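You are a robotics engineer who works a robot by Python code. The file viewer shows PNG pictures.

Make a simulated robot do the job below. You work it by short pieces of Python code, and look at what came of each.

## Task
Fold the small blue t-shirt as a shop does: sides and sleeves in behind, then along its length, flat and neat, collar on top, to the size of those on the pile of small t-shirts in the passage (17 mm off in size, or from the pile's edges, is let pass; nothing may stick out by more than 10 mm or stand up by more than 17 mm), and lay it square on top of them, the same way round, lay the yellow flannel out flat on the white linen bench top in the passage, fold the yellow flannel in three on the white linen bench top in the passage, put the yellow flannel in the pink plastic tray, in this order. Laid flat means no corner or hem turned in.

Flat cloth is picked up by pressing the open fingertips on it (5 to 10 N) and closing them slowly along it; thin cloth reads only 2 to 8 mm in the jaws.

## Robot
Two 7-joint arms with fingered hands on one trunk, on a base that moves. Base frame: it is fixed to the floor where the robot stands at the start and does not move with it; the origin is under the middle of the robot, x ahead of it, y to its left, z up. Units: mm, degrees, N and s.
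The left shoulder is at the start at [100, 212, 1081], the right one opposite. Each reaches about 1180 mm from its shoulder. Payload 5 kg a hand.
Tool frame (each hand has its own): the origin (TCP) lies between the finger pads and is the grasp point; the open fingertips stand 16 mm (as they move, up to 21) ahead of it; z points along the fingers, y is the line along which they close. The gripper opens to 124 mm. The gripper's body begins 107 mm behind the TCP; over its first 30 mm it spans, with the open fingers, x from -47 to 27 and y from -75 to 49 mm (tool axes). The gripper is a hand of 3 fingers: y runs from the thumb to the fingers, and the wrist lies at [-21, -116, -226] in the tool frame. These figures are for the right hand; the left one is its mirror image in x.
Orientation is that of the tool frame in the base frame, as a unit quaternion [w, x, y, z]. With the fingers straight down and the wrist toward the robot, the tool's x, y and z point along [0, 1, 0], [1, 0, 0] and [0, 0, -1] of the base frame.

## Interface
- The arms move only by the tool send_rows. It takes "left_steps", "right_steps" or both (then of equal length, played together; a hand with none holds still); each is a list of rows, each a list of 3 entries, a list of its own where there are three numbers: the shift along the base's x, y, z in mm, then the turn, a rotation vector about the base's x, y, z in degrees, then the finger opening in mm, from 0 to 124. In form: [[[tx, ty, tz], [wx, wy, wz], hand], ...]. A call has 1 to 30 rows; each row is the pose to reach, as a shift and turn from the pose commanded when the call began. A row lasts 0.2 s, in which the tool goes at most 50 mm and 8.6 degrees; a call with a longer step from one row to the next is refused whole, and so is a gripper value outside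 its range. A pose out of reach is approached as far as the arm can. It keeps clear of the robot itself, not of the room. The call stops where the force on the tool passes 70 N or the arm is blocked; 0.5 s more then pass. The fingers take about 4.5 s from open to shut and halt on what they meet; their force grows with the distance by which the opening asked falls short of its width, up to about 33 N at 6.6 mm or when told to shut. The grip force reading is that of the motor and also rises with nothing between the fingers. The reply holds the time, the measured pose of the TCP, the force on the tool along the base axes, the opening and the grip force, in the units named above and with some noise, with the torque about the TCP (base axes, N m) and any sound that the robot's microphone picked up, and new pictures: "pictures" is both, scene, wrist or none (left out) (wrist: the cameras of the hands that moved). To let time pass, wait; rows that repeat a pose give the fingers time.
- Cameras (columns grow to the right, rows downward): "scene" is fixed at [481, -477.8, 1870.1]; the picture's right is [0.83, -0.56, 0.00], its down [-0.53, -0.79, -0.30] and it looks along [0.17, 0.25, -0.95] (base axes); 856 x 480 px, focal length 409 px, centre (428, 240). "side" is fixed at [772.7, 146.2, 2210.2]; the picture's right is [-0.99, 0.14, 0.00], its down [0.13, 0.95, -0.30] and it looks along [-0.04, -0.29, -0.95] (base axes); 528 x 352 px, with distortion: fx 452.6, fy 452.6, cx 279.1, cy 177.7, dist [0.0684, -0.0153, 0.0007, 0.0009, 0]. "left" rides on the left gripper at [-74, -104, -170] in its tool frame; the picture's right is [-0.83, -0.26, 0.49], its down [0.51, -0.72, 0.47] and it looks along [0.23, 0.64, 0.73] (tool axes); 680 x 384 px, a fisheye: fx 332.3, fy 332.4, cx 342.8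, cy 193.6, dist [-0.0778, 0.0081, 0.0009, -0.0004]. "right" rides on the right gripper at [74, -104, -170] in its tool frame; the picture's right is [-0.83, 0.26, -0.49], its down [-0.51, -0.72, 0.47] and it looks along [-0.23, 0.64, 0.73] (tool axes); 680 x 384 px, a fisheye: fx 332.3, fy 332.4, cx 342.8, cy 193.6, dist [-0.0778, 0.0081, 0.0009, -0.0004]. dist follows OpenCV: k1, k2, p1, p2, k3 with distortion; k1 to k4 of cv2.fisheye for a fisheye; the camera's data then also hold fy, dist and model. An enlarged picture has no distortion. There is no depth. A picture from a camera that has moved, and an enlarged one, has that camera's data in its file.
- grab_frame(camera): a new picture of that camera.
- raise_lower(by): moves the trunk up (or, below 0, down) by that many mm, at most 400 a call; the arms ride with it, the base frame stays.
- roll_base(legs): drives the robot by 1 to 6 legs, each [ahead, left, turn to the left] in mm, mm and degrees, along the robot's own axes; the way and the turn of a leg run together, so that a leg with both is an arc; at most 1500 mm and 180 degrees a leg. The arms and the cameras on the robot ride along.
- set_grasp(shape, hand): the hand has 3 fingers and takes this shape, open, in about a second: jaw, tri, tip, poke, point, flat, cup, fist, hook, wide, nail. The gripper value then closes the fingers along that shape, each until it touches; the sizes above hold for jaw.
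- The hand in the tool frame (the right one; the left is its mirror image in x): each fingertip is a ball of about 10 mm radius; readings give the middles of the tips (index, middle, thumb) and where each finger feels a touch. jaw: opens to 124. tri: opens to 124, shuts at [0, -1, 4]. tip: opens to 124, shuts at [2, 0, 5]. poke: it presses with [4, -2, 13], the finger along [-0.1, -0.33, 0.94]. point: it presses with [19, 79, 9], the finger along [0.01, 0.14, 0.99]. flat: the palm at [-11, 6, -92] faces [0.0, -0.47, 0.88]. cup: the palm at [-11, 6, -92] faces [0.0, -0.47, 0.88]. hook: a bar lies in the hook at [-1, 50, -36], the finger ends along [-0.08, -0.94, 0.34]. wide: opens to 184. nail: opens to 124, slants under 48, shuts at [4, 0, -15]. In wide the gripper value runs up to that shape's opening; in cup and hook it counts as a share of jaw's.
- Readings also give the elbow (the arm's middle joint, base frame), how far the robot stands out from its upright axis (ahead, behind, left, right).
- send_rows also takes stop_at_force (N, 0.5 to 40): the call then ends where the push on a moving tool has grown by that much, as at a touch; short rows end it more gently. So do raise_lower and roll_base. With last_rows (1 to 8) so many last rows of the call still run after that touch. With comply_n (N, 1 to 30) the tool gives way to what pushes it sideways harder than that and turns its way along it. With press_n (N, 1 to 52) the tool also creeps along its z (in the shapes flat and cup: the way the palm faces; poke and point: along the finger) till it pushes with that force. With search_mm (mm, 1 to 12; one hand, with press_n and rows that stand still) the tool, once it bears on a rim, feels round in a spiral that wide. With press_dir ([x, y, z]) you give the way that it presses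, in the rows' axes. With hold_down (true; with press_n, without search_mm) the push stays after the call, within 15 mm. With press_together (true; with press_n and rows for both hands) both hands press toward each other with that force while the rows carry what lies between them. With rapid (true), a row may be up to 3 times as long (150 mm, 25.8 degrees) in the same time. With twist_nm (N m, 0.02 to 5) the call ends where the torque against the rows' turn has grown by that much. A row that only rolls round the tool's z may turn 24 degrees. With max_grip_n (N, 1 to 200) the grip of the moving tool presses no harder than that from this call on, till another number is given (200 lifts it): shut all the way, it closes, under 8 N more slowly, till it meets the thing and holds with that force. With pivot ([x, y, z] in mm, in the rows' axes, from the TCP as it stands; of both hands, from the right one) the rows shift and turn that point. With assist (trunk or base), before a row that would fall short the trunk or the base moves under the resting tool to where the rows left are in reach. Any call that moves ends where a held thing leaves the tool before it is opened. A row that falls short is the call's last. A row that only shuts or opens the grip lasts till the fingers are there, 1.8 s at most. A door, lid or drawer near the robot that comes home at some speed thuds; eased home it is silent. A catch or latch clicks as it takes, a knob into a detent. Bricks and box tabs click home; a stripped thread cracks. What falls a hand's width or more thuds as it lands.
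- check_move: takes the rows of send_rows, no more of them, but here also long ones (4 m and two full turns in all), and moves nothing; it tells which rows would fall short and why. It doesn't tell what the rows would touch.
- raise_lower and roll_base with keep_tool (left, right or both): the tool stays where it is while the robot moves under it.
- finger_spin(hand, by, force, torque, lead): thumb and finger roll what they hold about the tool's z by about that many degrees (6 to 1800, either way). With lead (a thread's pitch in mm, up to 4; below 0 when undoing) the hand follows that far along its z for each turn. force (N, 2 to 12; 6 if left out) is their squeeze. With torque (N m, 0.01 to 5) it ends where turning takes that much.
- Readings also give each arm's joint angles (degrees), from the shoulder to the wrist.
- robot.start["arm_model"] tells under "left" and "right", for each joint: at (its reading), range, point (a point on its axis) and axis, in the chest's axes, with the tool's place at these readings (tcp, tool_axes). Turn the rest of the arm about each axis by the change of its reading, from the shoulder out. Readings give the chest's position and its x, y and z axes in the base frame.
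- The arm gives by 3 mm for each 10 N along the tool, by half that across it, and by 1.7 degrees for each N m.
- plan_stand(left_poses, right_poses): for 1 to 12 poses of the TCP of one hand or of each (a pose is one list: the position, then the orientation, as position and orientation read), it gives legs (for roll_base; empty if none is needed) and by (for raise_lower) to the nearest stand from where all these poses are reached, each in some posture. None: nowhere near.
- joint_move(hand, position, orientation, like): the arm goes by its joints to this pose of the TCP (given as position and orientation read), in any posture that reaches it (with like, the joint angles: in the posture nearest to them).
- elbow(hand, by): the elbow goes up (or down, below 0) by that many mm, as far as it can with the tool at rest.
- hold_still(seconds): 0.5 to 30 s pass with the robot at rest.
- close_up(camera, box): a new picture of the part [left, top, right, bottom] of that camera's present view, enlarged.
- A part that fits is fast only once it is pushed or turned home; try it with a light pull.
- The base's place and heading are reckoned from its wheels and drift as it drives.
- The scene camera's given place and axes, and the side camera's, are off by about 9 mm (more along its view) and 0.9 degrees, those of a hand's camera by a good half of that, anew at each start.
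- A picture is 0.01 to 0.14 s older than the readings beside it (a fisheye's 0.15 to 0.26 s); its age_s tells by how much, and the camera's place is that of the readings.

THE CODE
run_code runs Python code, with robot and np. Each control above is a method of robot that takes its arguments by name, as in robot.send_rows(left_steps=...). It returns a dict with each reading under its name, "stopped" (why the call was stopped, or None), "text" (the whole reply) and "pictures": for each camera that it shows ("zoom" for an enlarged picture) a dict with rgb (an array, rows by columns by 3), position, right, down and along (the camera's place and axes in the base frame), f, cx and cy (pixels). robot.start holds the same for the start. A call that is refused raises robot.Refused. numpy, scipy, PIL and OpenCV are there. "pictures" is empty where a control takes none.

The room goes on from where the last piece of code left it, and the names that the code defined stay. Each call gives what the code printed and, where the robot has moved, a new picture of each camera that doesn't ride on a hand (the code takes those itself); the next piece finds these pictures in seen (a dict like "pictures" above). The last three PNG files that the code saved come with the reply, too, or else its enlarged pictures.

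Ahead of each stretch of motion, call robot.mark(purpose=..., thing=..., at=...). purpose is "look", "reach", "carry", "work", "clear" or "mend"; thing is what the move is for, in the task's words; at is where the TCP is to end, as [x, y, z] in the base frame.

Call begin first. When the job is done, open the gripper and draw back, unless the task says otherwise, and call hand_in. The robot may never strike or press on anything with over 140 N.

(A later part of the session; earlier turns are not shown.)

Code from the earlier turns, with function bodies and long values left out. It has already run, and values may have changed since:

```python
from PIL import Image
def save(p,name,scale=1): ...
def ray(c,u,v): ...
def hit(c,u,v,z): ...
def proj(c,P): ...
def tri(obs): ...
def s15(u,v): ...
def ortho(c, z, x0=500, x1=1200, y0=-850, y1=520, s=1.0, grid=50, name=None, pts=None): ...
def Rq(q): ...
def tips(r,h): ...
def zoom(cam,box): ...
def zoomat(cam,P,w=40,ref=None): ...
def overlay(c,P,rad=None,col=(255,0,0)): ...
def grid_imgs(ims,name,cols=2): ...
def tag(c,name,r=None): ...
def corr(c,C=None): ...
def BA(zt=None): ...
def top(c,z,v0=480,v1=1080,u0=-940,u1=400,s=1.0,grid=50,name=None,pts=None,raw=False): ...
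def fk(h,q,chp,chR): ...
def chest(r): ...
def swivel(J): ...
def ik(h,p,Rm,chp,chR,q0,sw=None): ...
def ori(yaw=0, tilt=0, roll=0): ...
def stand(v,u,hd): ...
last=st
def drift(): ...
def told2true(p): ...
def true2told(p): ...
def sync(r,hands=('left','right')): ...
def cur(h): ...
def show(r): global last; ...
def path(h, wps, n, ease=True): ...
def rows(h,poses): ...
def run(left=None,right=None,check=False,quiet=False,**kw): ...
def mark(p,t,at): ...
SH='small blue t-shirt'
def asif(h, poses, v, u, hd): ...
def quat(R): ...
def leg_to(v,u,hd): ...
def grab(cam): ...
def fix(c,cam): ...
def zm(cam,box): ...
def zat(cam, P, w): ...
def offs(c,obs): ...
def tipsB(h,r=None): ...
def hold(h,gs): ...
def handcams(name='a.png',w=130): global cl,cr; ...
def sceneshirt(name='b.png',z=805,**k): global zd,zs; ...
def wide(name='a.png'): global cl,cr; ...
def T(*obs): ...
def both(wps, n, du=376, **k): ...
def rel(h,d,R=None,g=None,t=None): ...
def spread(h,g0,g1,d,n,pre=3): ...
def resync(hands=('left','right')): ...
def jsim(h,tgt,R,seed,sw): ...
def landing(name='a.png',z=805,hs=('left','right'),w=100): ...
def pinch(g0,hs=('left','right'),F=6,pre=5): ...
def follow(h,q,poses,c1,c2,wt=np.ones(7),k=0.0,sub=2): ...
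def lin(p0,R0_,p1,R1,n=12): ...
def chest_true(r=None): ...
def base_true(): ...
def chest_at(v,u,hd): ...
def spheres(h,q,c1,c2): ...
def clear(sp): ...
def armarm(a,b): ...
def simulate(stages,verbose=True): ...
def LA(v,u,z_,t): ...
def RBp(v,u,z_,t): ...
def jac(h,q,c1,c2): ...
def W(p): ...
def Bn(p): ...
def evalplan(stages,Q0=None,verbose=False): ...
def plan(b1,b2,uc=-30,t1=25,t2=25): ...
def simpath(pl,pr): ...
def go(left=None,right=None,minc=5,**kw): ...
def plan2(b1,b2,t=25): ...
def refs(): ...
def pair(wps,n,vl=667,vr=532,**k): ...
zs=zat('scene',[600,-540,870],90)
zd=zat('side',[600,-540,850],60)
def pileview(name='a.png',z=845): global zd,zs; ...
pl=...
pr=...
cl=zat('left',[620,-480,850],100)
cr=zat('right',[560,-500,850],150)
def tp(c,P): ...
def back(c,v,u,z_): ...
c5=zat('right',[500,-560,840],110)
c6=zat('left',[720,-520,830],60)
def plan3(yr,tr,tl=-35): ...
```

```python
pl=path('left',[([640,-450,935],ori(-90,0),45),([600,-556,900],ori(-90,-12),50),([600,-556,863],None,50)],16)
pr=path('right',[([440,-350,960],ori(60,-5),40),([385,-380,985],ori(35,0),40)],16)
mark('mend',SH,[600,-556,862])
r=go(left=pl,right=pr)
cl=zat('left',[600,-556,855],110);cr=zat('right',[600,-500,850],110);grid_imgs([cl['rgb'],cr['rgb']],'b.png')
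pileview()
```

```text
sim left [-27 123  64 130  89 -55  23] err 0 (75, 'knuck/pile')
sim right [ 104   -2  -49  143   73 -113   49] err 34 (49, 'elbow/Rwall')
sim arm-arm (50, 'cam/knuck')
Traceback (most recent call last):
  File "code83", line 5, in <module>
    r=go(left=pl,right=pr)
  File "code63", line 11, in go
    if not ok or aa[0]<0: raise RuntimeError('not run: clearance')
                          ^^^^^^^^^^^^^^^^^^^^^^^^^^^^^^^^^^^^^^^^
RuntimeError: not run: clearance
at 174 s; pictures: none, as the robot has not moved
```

```python
for tgt,R in (([420,-330,960],ori(80,-10)),([410,-420,960],ori(70,-15)),([400,-380,950],ori(85,-15))):
    pr=path('right',[(tgt,R,40)],16);simpath(pl,pr)
    o=evalplan([dict(name='go',left=LA(600,-556,863,-12),right=(tgt,R)),dict(name='up',left=LA(600,-370,1050,0)),dict(name='down',left=LA(600,-165,835,12))],verbose=True)
```

```text
left [-27 123  64 130  89 -55  23] err 0 (75, 'knuck/pile') elb [ 731.  -69. 1191.]
right [144   9 -84 131 108 -58   2] err 0 (49, 'elbow/Rwall') elb [ 333. -839. 1230.]
arm-arm (10, 'cam/cuff')
go arm-arm (14, 'cam/palm')
     l [-28 123  64 130  89 -55  23] err 0 (75, 'knuck/pile') elb [ 731  -69 1191]
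     r [144   9 -84 131 108 -58   2] err 0 (51, 'elbow/Rwall') elb [ 333 -839 1230]
up arm-arm (24, 'cam/cuff')
     l [ -7  91  77 138 114 -74   3] err 0 (107, 'knuck/pile') elb [ 613  153 1102]
     r [144   9 -84 131 108 -58   2] err 0 (66, 'elbow/Rwall') elb [ 333 -839 1230]
down arm-arm (97, 'knuck/cuff')
     l [-59  47  85 139 128 -50 -63] err 8 (9, 'elbow/Lwall') elb [ 295  286 1105]
     r [144   9 -84 131 108 -58   2] err 0 (66, 'elbow/Rwall') elb [ 333 -839 1230]
left [-27 123  64 130  89 -55  23] err 0 (75, 'knuck/pile') elb [ 731.  -69. 1191.]
right [147  20 -86 135 109 -62   5] err 0 (49, 'elbow/Rwall') elb [ 262. -893. 1241.]
arm-arm (18, 'cam/cuff')
go arm-arm (26, 'cam/palm')
     l [-28 123  64 130  89 -55  23] err 0 (75, 'knuck/pile') elb [ 731  -69 1191]
     r [147  20 -87 135 109 -62   5] err 0 (53, 'elbow/Rwall') elb [ 262 -893 1241]
up arm-arm (38, 'cam/palm')
     l [ -7  91  77 138 114 -74   3] err 0 (107, 'knuck/pile') elb [ 613  153 1102]
     r [147  20 -87 135 109 -62   5] err 0 (117, 'elbow/Rwall') elb [ 262 -893 1241]
down arm-arm (115, 'knuck/knuck')
     l [-59  47  85 139 128 -50 -63] err 8 (9, 'elbow/Lwall') elb [ 295  286 1105]
     r [147  20 -87 135 109 -62   5] err 0 (117, 'elbow/Rwall') elb [ 262 -893 1241]
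left [-27 123  64 130  89 -55  23] err 0 (75, 'knuck/pile') elb [ 731.  -69. 1191.]
right [144  13 -85 133 111 -63  -5] err 0 (49, 'elbow/Rwall') elb [ 309. -864. 1226.]
arm-arm (15, 'cam/cuff')
go arm-arm (25, 'cam/palm')
     l [-28 123  64 130  89 -55  23] err 0 (75, 'knuck/pile') elb [ 731  -69 1191]
     r [144  13 -85 133 111 -63  -5] err 0 (51, 'elbow/Rwall') elb [ 309 -864 1226]
up arm-arm (42, 'cam/cuff')
     l [ -7  91  77 138 114 -74   3] err 0 (107, 'knuck/pile') elb [ 613  153 1102]
     r [144  13 -85 133 111 -63  -5] err 0 (77, 'elbow/Rwall') elb [ 309 -864 1226]
down arm-arm (118, 'knuck/cuff')
     l [-59  47  85 139 128 -50 -63] err 8 (9, 'elbow/Lwall') elb [ 295  286 1105]
     r [144  13 -85 133 111 -63  -5] err 0 (77, 'elbow/Rwall') elb [ 309 -864 1226]
at 174 s; pictures: none, as the robot has not moved
```

```python
tgt,R=[400,-400,955],ori(78,-15)
for e in (LA(605,-170,835,0),LA(605,-170,835,-10),([605,-170,835],ori(-75,5)),([605,-170,835],ori(-105,10))):
    print(evalplan([dict(name='go',left=LA(600,-556,863,-12),right=(tgt,R)),dict(name='up',left=LA(600,-370,1050,0)),dict(name='down',left=e,n=10)]))
pr=path('right',[(tgt,R,40)],16)
r=go(left=pl,right=pr)
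cl=zat('left',[600,-556,855],110);cr=zat('right',[600,-500,850],110);grid_imgs([cl['rgb'],cr['rgb']],'b.png')
pileview()
```

```text
((14, 'down left elbow/Lwall'), 7, {'left': array([-63.90609579,  52.96658384,  92.34275352, 141.60669221,
       115.18422845, -52.79562036, -46.04495703]), 'right': array([145.46365691,  16.71633836, -85.38459814, 134.63500987,
       110.03791032, -62.36555946,  -0.14873641])})
((22, 'down left elbow/Lwall'), 10, {'left': array([-63.9346747 ,  58.14958187,  96.14415082, 143.        ,
       105.6573356 , -60.68748666, -33.2929104 ]), 'right': array([145.46365691,  16.71633836, -85.38459814, 134.63500987,
       110.03791032, -62.36555946,  -0.14873641])})
((12, 'down left elbow/Lwall'), 27, {'left': array([-64.65077115,  47.47231185,  89.55335902, 143.        ,
       112.01448436, -42.05510165, -37.17753581]), 'right': array([145.46365691,  16.71633836, -85.38459814, 134.63500987,
       110.03791032, -62.36555946,  -0.14873641])})
((52, 'go right elbow/Rwall'), 0, {'left': array([-14.65947591,  47.28301472,  66.1188981 , 135.00438715,
       115.44316981, -85.36184916, -53.79738315]), 'right': array([145.46365691,  16.71633836, -85.38459814, 134.63500987,
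       110.03791032, -62.36555946,  -0.14873641])})
sim left [-27 123  64 130  89 -55  23] err 0 (75, 'knuck/pile')
sim right [145  17 -85 135 110 -62   0] err 0 (49, 'elbow/Rwall')
sim arm-arm (19, 'cam/cuff')
t 177.2 stopped None
  left [ 600.  -556.6  862.2] F [-0.2  0.3  0.6] w 48.5 g 0.1 elb [ 730.  -69. 1196.] sw 104 [-27 123  63 130  88 -54  24]
  right [ 400.4 -399.8  955.5] F [ 0.1  0.8 -1.3] w 38.2 g 0.1 elb [ 286. -878. 1235.] sw -102 [145  16 -85 134 110 -63   0]
   {"left joints allow a turn about the tool's z of": [140.0, -100.0], "right joints allow a turn about the tool's z of": [40.0, -80.0]}
at 177 s; pictures: scene, side, b.png, a.png
```

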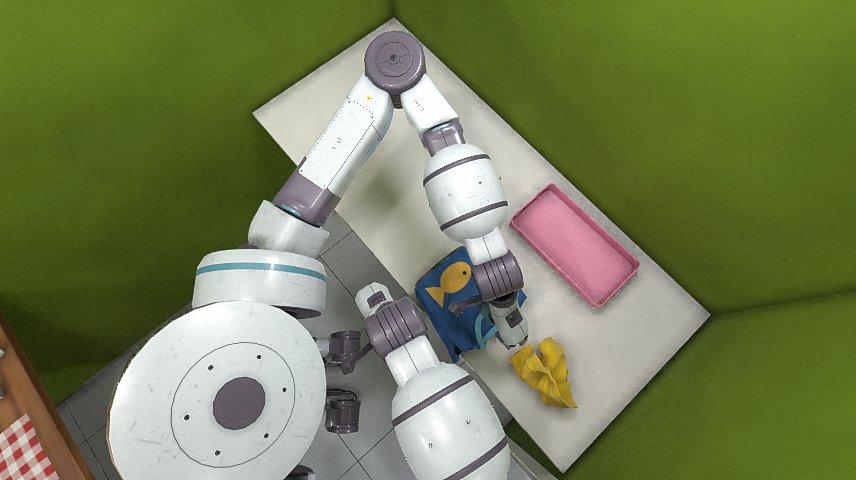

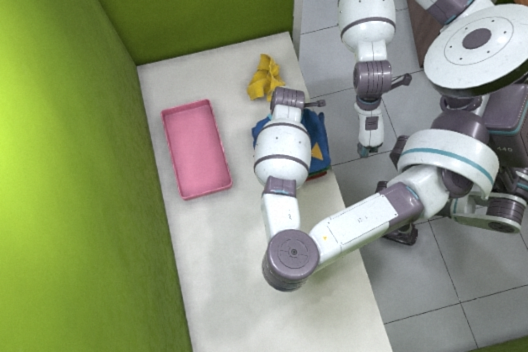

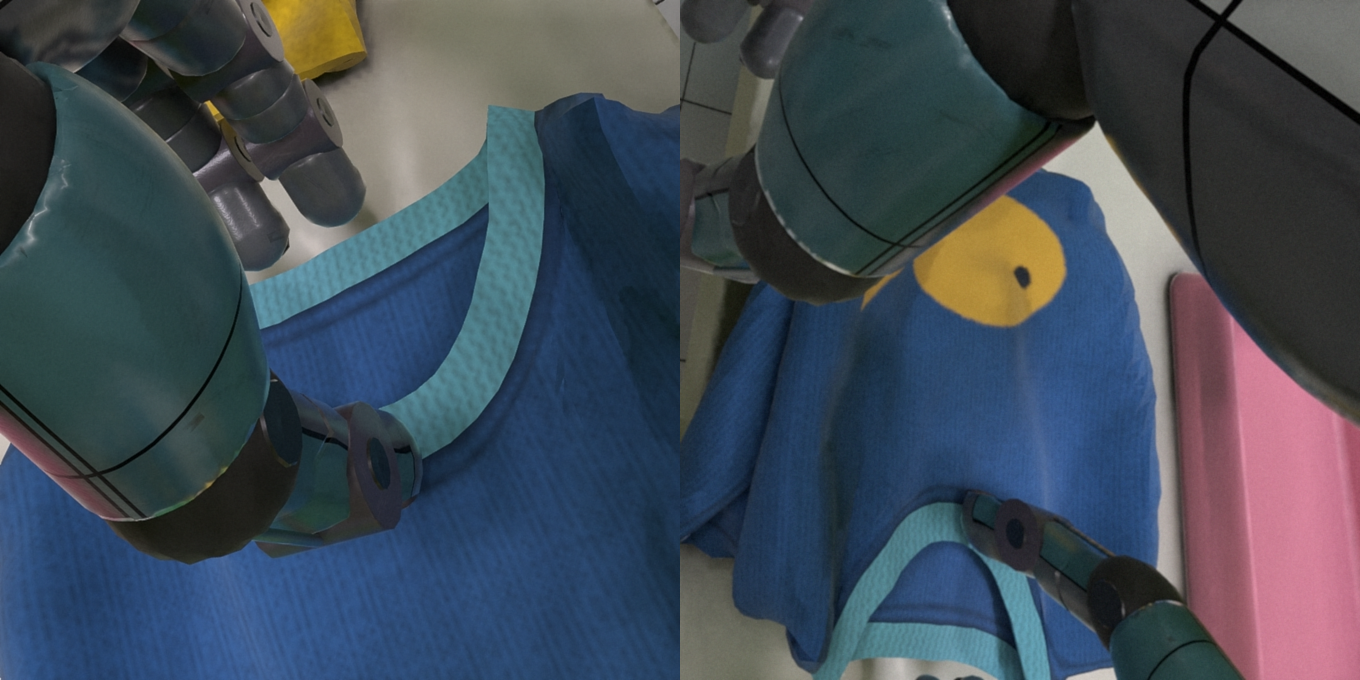

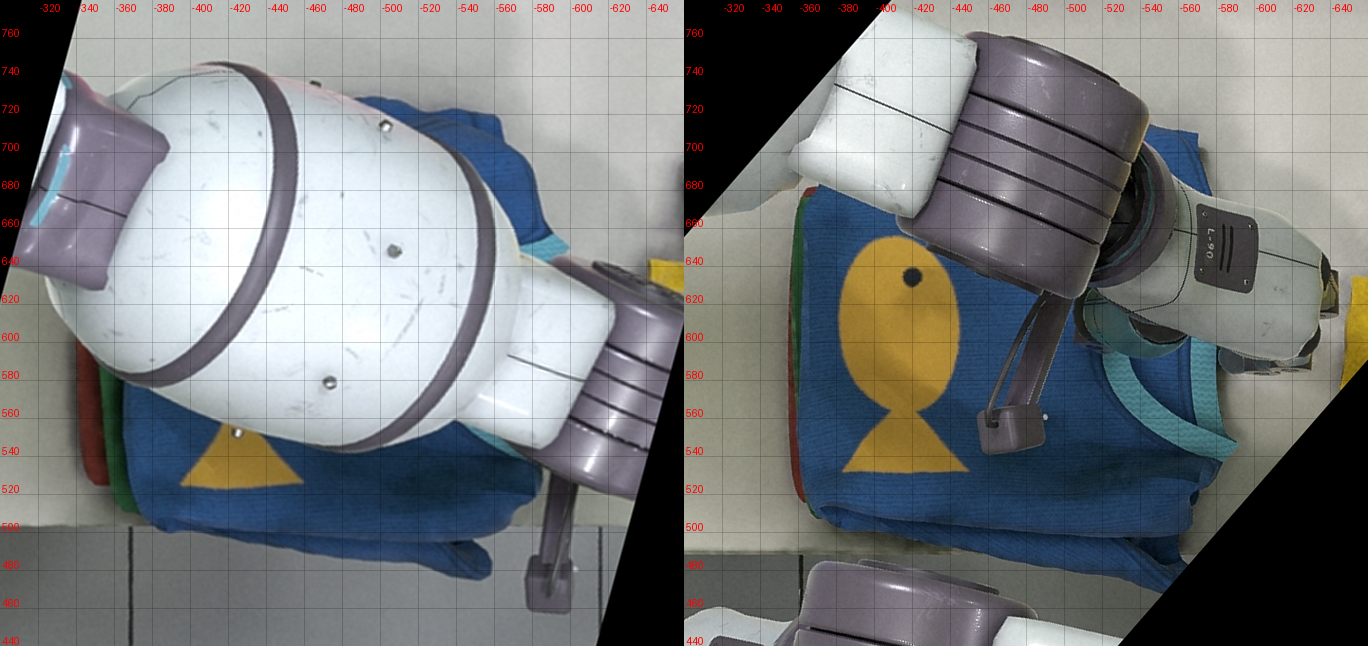

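```python
gs=[50,45,40,35,30,25,20,15,10,0,0]
zz=[859,858,858,857,857,856,856,855,855,855,855]
r=go(left=[(np.array([600,-558,z_]),ori(-90,-12),g) for z_,g in zip(zz,gs)],max_grip_n=200)
r=go(left=path('left',[([600,-550,900],ori(-90,-10),0),([600,-520,950],ori(-90,-6),0)],6))
cl=zat('left',[600,-520,900],150);cr=zat('right',[600,-520,880],150);grid_imgs([cl['rgb'],cr['rgb']],'b.png')
pileview()
```

```text
sim left [-28 124  63 130  88 -54  24] err 0 (68, 'knuck/pile')
sim arm-arm (80, 'cam/palm')
t 180.8 stopped None
  left [ 599.9 -558.1  855.3] F [-0.   0.4  0.9] w 7.6 g 33.4 elb [ 732.  -73. 1194.] sw 105 [-27 124  63 130  87 -54  24]
  right [ 400.6 -399.7  955.4] F [ 0.   0.8 -1.1] w 38.2 g 0.0 elb [ 286. -878. 1235.] sw -102 [145  16 -85 134 110 -63   0]
   {'left_mean force': [-0.13, 0.39, 0.8], 'right_mean force': [0.06, 0.73, -1.17], "left joints allow a turn about the tool's z of": [140.0, -100.0]}
sim left [-19 114  68 134  97 -58  18] err 0 (81, 'knuck/pile')
sim arm-arm (42, 'cam/cuff')
t 182.6 stopped None
  left [ 599.9 -519.1  950.8] F [-0.3  0.1  0.3] w 4.0 g 33.0 elb [ 701.    9. 1196.] sw 98 [-19 114  68 134  97 -58  18]
  right [ 400.4 -399.5  955.2] F [ 0.2  0.9 -1.1] w 38.2 g 0.0 elb [ 286. -878. 1234.] sw -102 [145  16 -85 134 110 -63   0]
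   {"left joints allow a turn about the tool's z of": [190.0, -100.0]}
at 183 s; pictures: scene, side, b.png, a.png
```

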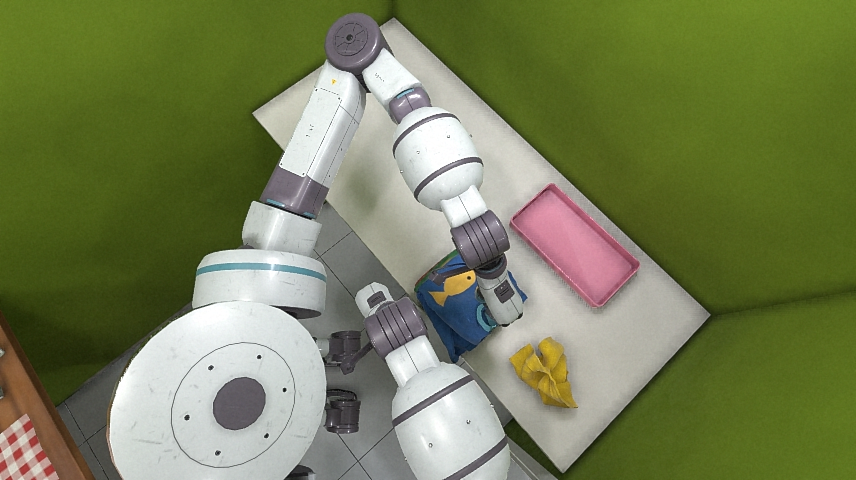

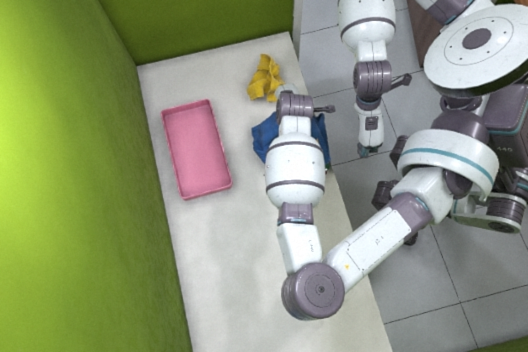

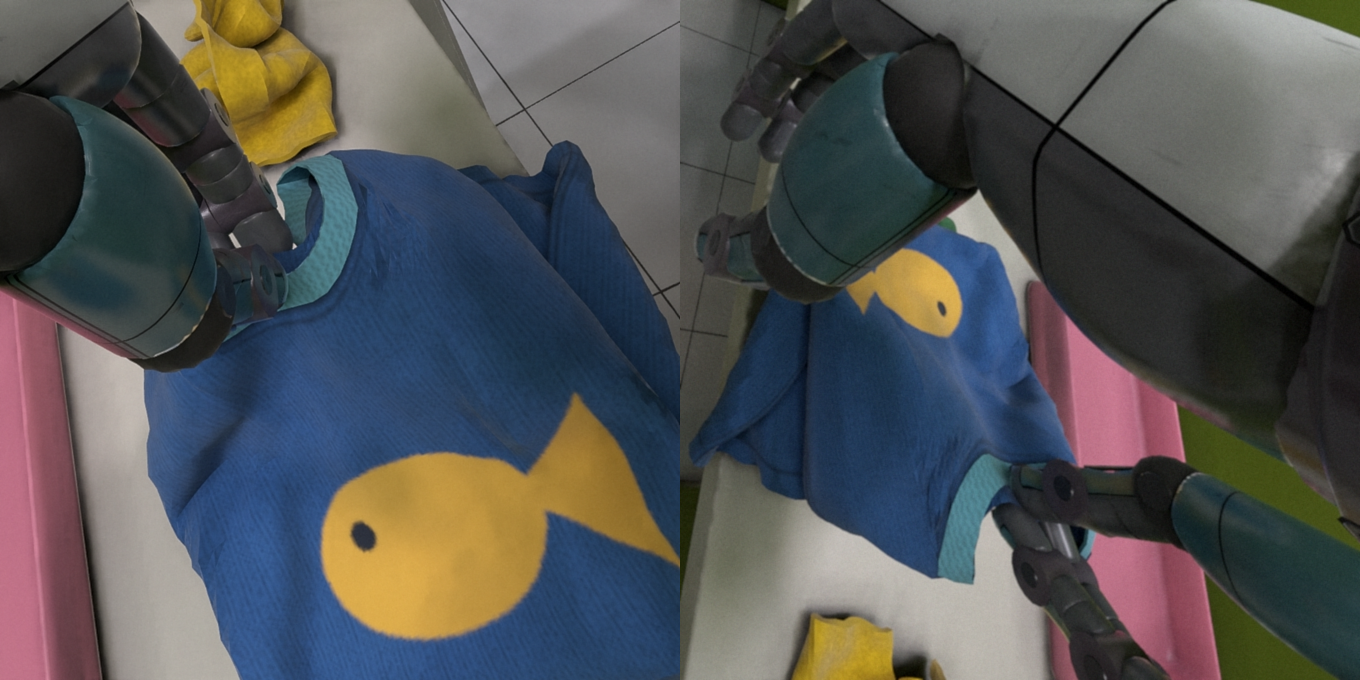

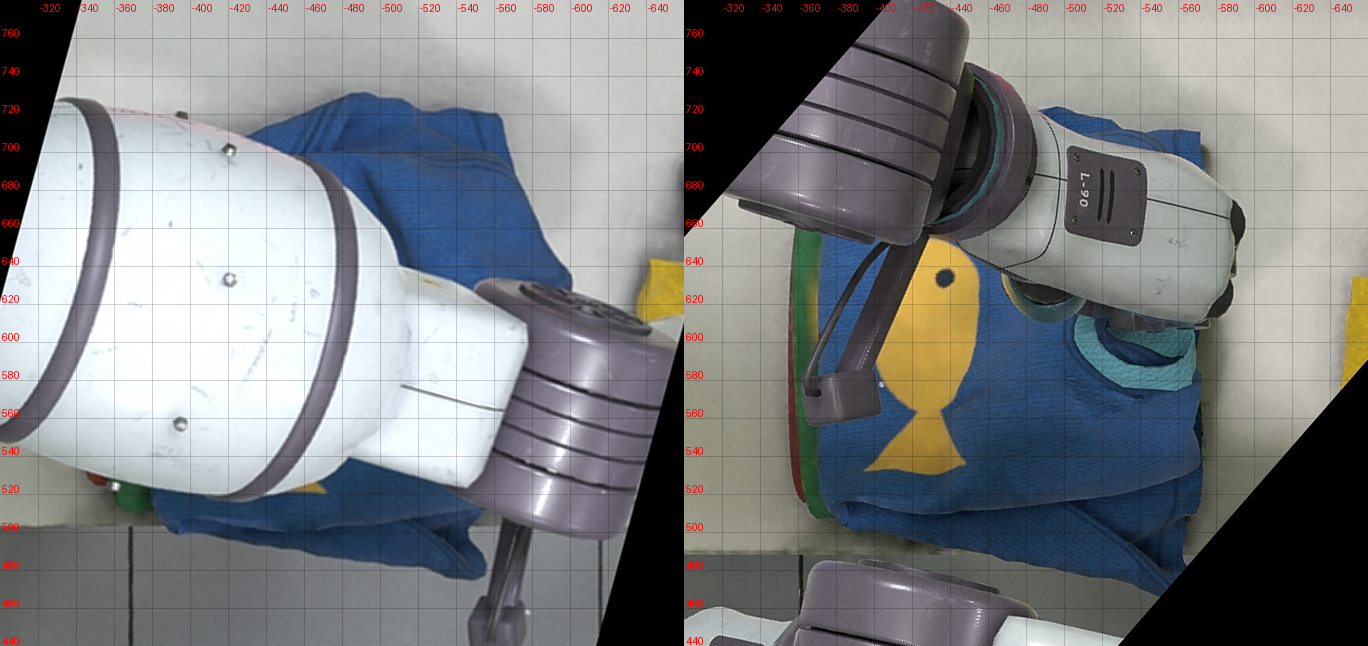

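```python
pl=path('left',[([600,-450,998],ori(-90,-2),0),([600,-365,1018],ori(-93,3),0),([602,-270,975],ori(-98,8),0),([603,-212,895],ori(-102,10),0),([603,-196,835],ori(-103,10),0)],20)
mark('mend',SH,[603,-196,835])
r=go(left=pl)
def stripview(name='a.png',z=825):
    global zs,zd
    zs=zat('scene',[600,-350,z],140);zd=zat('side',[600,-350,z],110)
    grid_imgs([top(zd,z,v0=420,v1=800,u0=-640,u1=-60,s=1.5,grid=20),top(zs,z,v0=420,v1=800,u0=-640,u1=-60,s=1.5,grid=20)],name,1)
stripview()
cl=zat('left',[600,-330,830],170);cr=zat('right',[600,-300,830],170);grid_imgs([cl['rgb'],cr['rgb']],'b.png')
```

```text
sim left [-14  49  64 137 113 -82 -49] err 0 (57, 'barrel/bench')
sim arm-arm (42, 'cam/cuff')
t 187.2 stopped None
  left [ 603.2 -196.6  834.2] F [-0.6 -0.2  0.4] w 1.9 g 33.1 elb [360. 237. 883.] sw 65 [-14  49  64 137 113 -81 -50]
  right [ 400.6 -399.7  955.2] F [ 0.3  0.7 -1. ] w 38.2 g 0.1 elb [ 286. -878. 1234.] sw -102 [145  16 -85 134 110 -63   0]
   {"left joints allow a turn about the tool's z of": [140.0, -20.0]}
at 187 s; pictures: scene, side, a.png, b.png
```

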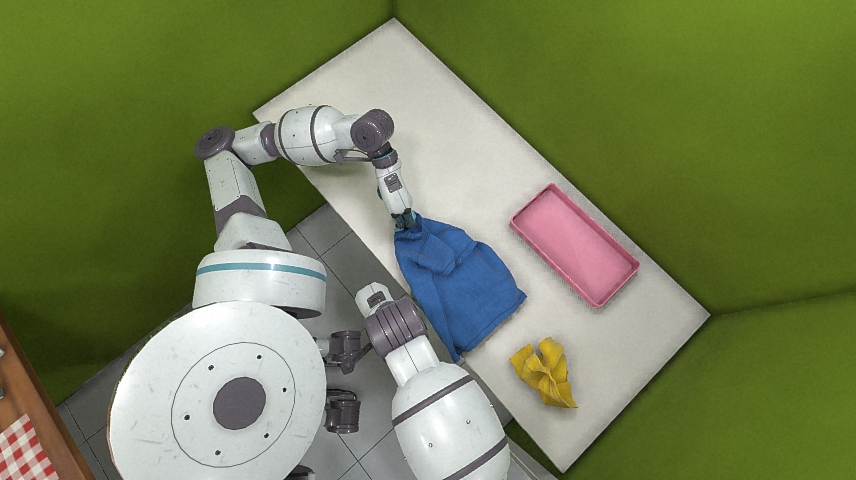

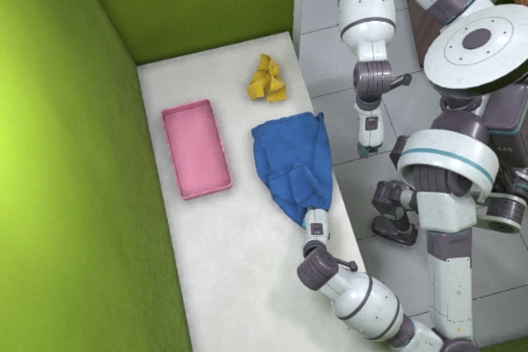

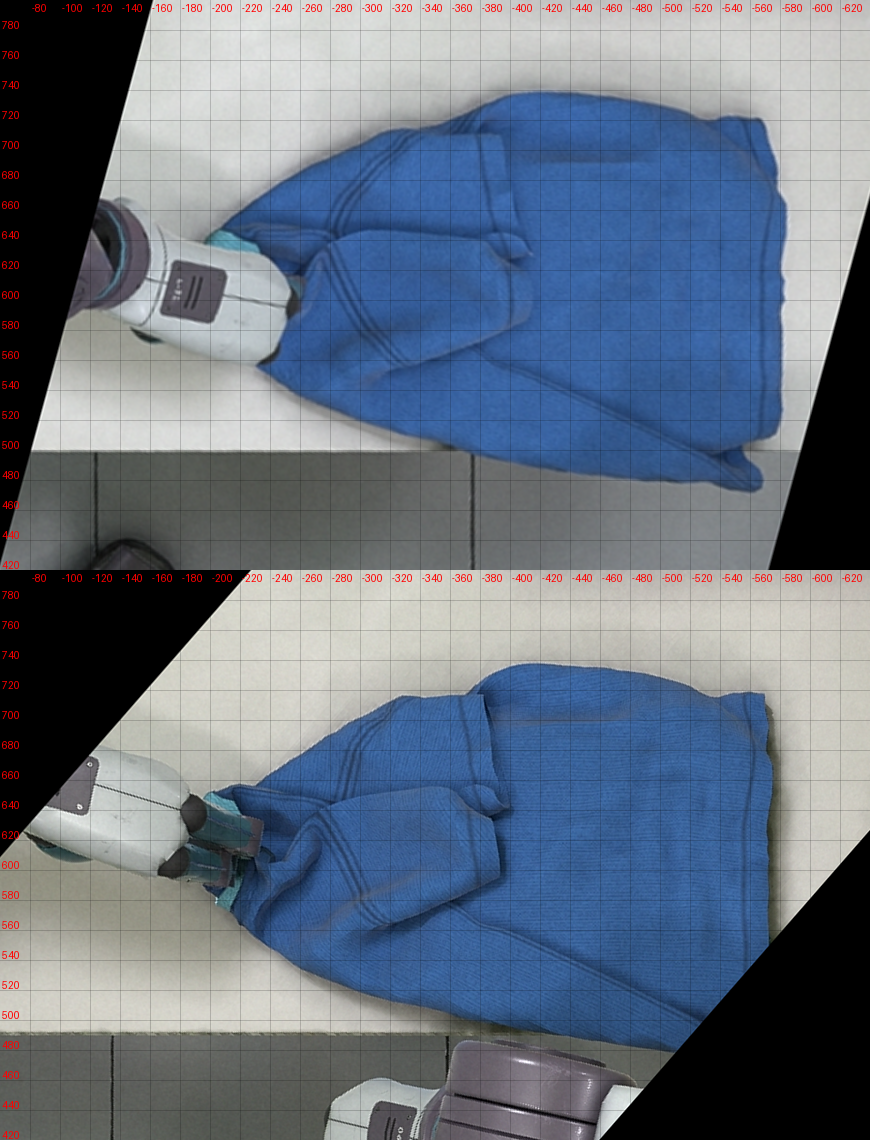

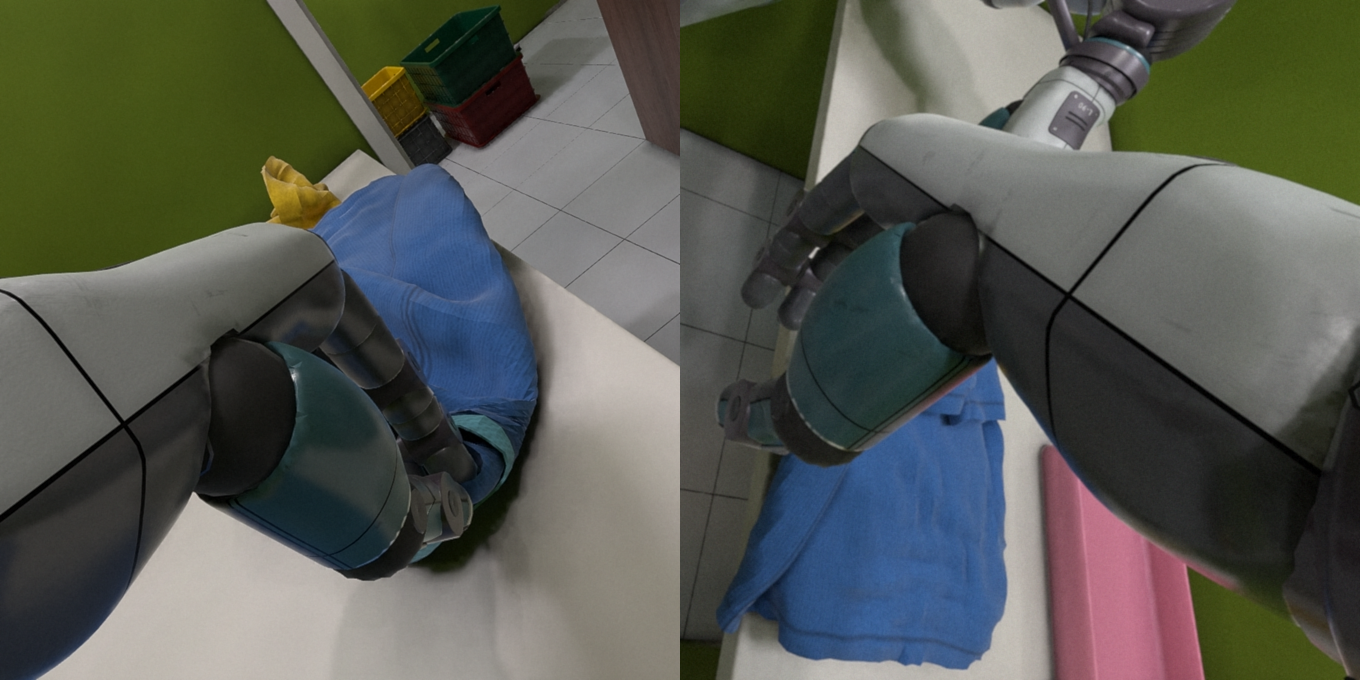

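```python
print(last['clock'],base_true())
pl=path('left',[([603,-194,830],ori(-103,4),22,4),([605,-180,831],ori(-103,-8),40,8),([610,-105,830],ori(-105,-10),40,15),([640,-95,880],ori(-105,-8),40,19)],19,ease=False)
simpath(pl,None)
```

```text
187.2 (array([  67.91326725, -290.60328307,    0.        ]), np.float64(-32.6))
left [-19  54  78 132 111 -98 -50] err 0 (42, 'elbow/Lwall') elb [387. 251. 930.]
right [145  17 -85 135 110 -63   0] err 0 (96, 'elbow/Rwall') elb [ 285. -881. 1233.]
arm-arm (196, 'knuck/knuck')
at 187 s; pictures: none, as the robot has not moved
```

```python
import time
stripview('a.png',825)
Image.fromarray(zs['rgb']).save('b.png');Image.fromarray(zd['rgb']).save('c.png')
```

```text
at 187 s; pictures: a.png, b.png, c.png
```

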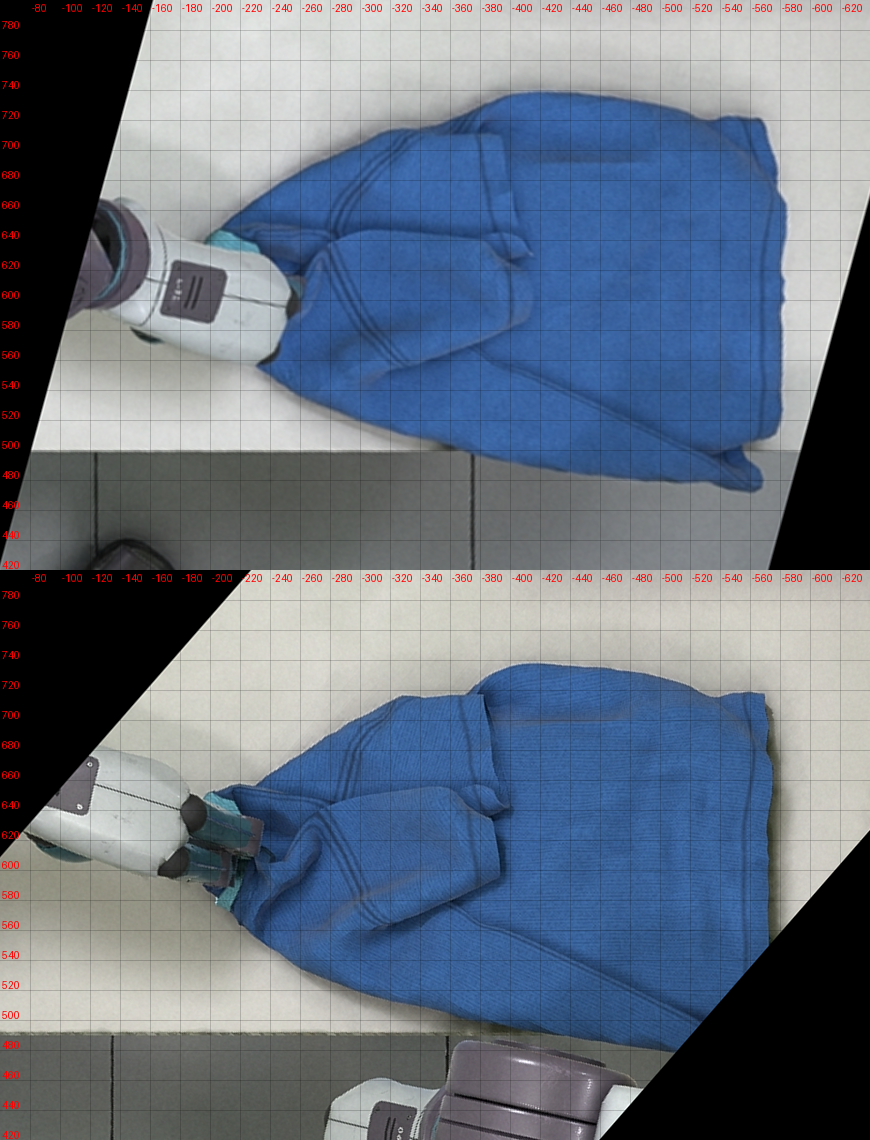

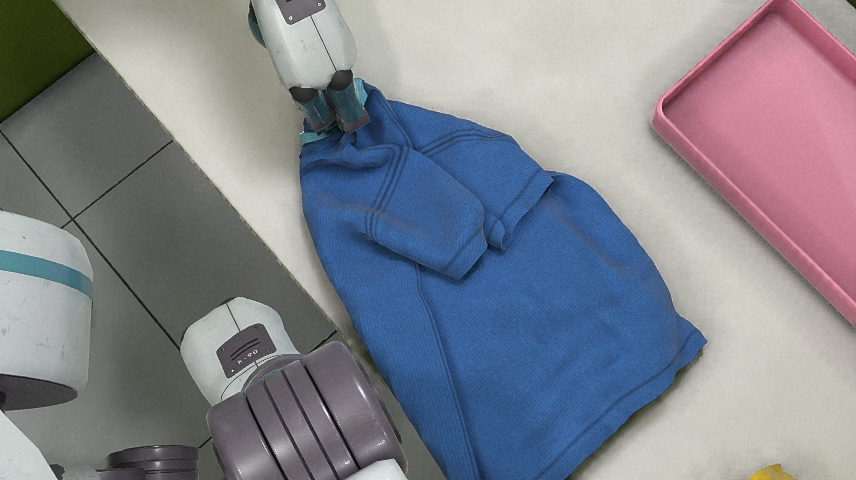

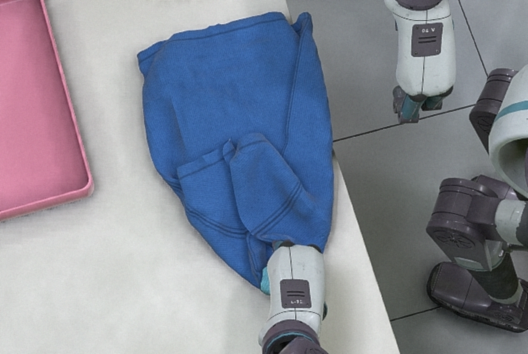

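```python
mark('mend',SH,[640,-95,880]); r=go(left=pl)
stripview('a.png',815)
Image.fromarray(zs['rgb']).save('b.png')
```

```text
sim left [-19  54  78 132 111 -98 -50] err 0 (42, 'elbow/Lwall')
sim arm-arm (196, 'knuck/knuck')
t 191.6 stopped None
  left [640.  -95.4 880.2] F [-0.2  0.4  0.1] w 40.9 g 0.0 elb [386. 251. 931.] sw 65 [-19  54  78 132 111 -98 -50]
  right [ 400.6 -399.7  955.1] F [ 0.1  0.6 -1. ] w 38.2 g 0.1 elb [ 286. -878. 1235.] sw -102 [145  16 -85 134 110 -63   0]
   {"left joints allow a turn about the tool's z of": [80.0, -40.0]}
at 192 s; pictures: scene, side, a.png, b.png
```

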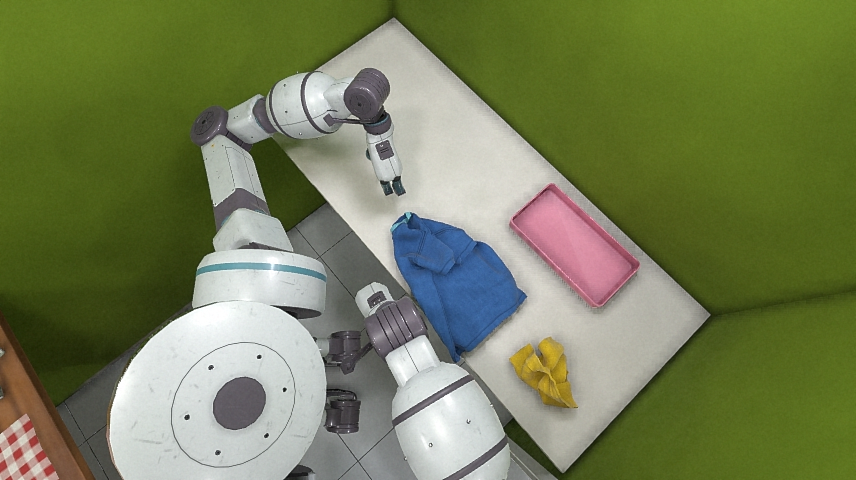

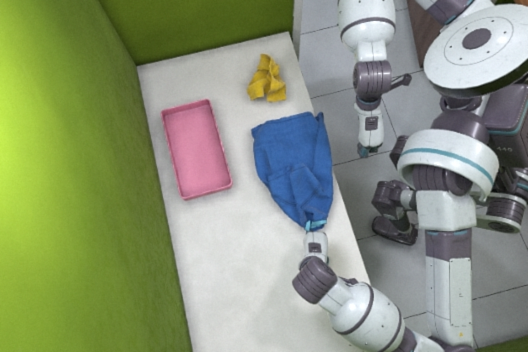

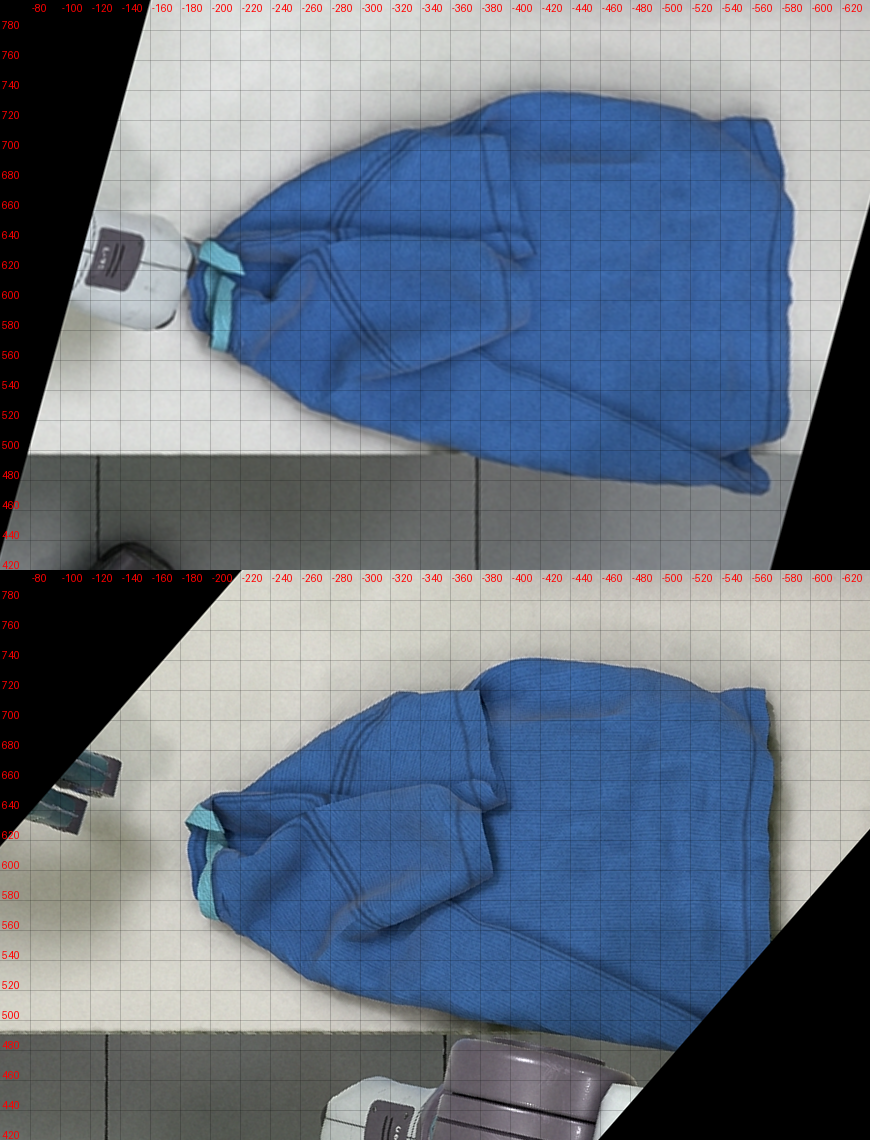

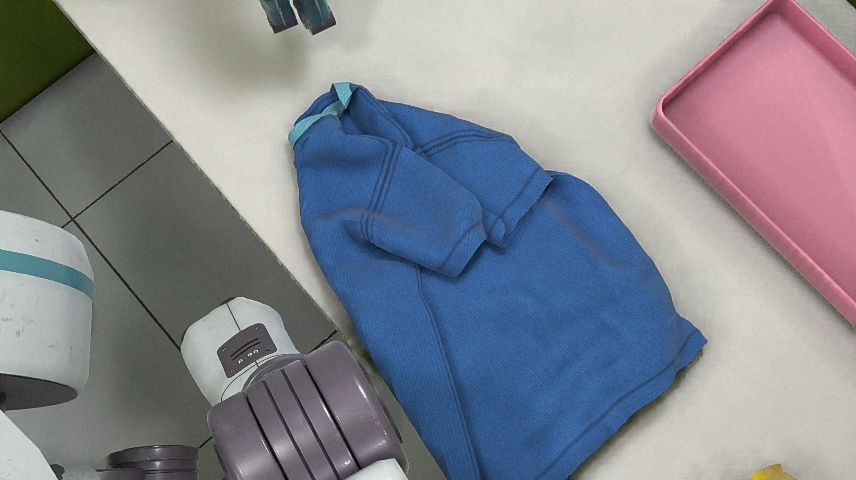

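```python
z1=zat('scene',[610,-260,815],55); Image.fromarray(z1['rgb']).save('a.png')
z2=zat('side',[610,-260,815],45); Image.fromarray(z2['rgb']).resize((1056,704),Image.LANCZOS).save('b.png')
c=grab('left'); print(proj(corr(c),W([610,-260,815])))
Image.fromarray(c['rgb']).resize((1360,768),Image.LANCZOS).save('c.png')
```

```text
[[305.3843939  139.75106482]]
at 192 s; pictures: a.png, b.png, c.png
```

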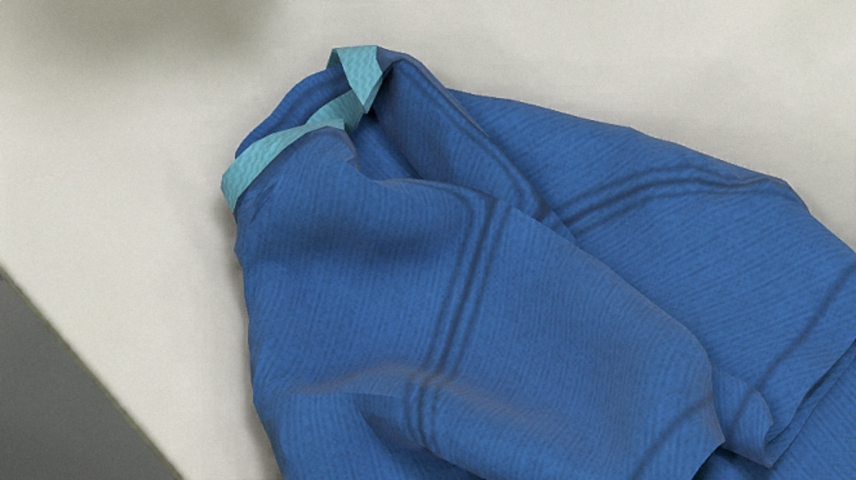

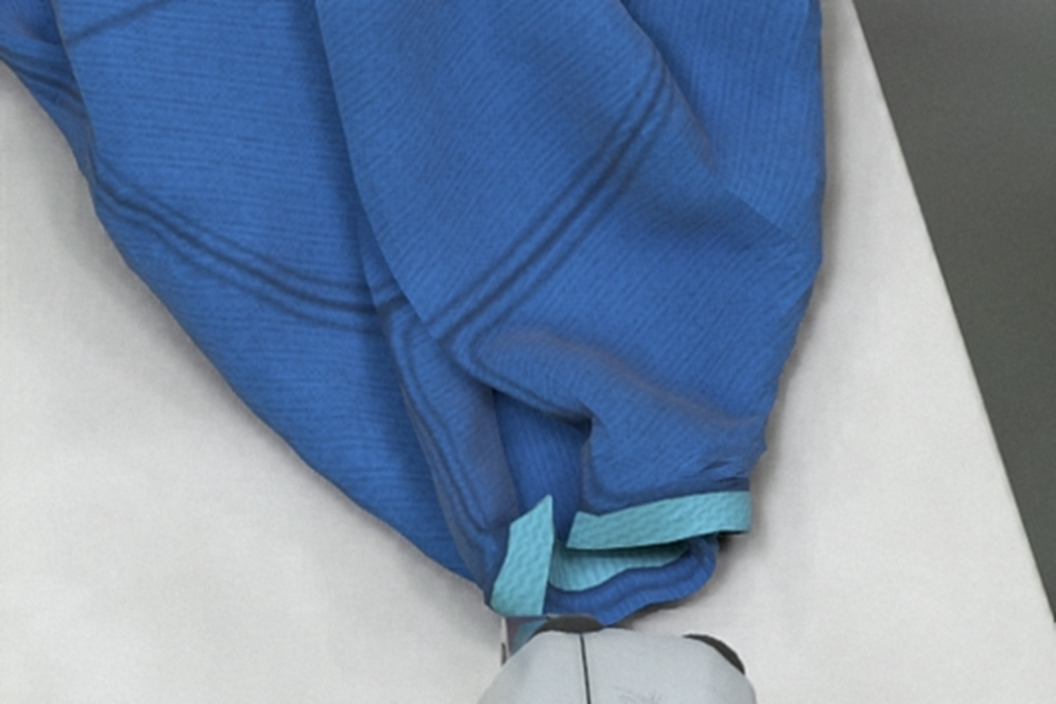

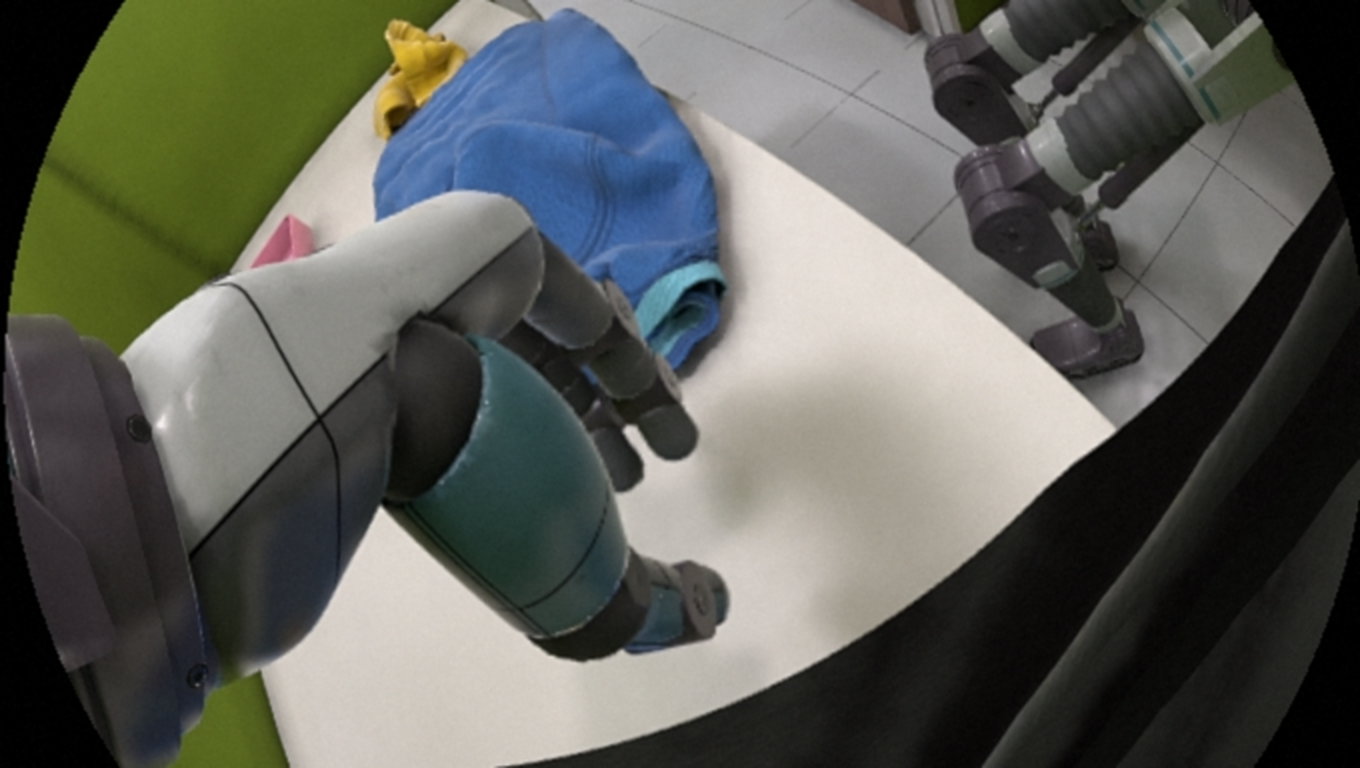

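```python
z1=zat('scene',[640,-370,845],48); Image.fromarray(z1['rgb']).save('a.png')
z2=zat('side',[640,-370,845],44); print(z2['rgb'].shape); Image.fromarray(z2['rgb']).resize((1056,704),Image.LANCZOS).save('b.png')
c=grab('left'); u_,v_=proj(corr(c),W([640,-370,845]))[0]; print(u_,v_)
z3=zat('left',[640,-370,845],70); Image.fromarray(z3['rgb']).save('c.png'); print(z3['rgb'].shape)
c=grab('right'); print(proj(corr(c),W([640,-370,845])))
```

```text
(354, 528, 3)
239.15779785146833 101.82075444268145
(680, 680, 3)
[[483.9199033  285.56057004]]
at 192 s; pictures: a.png, b.png, c.png
```

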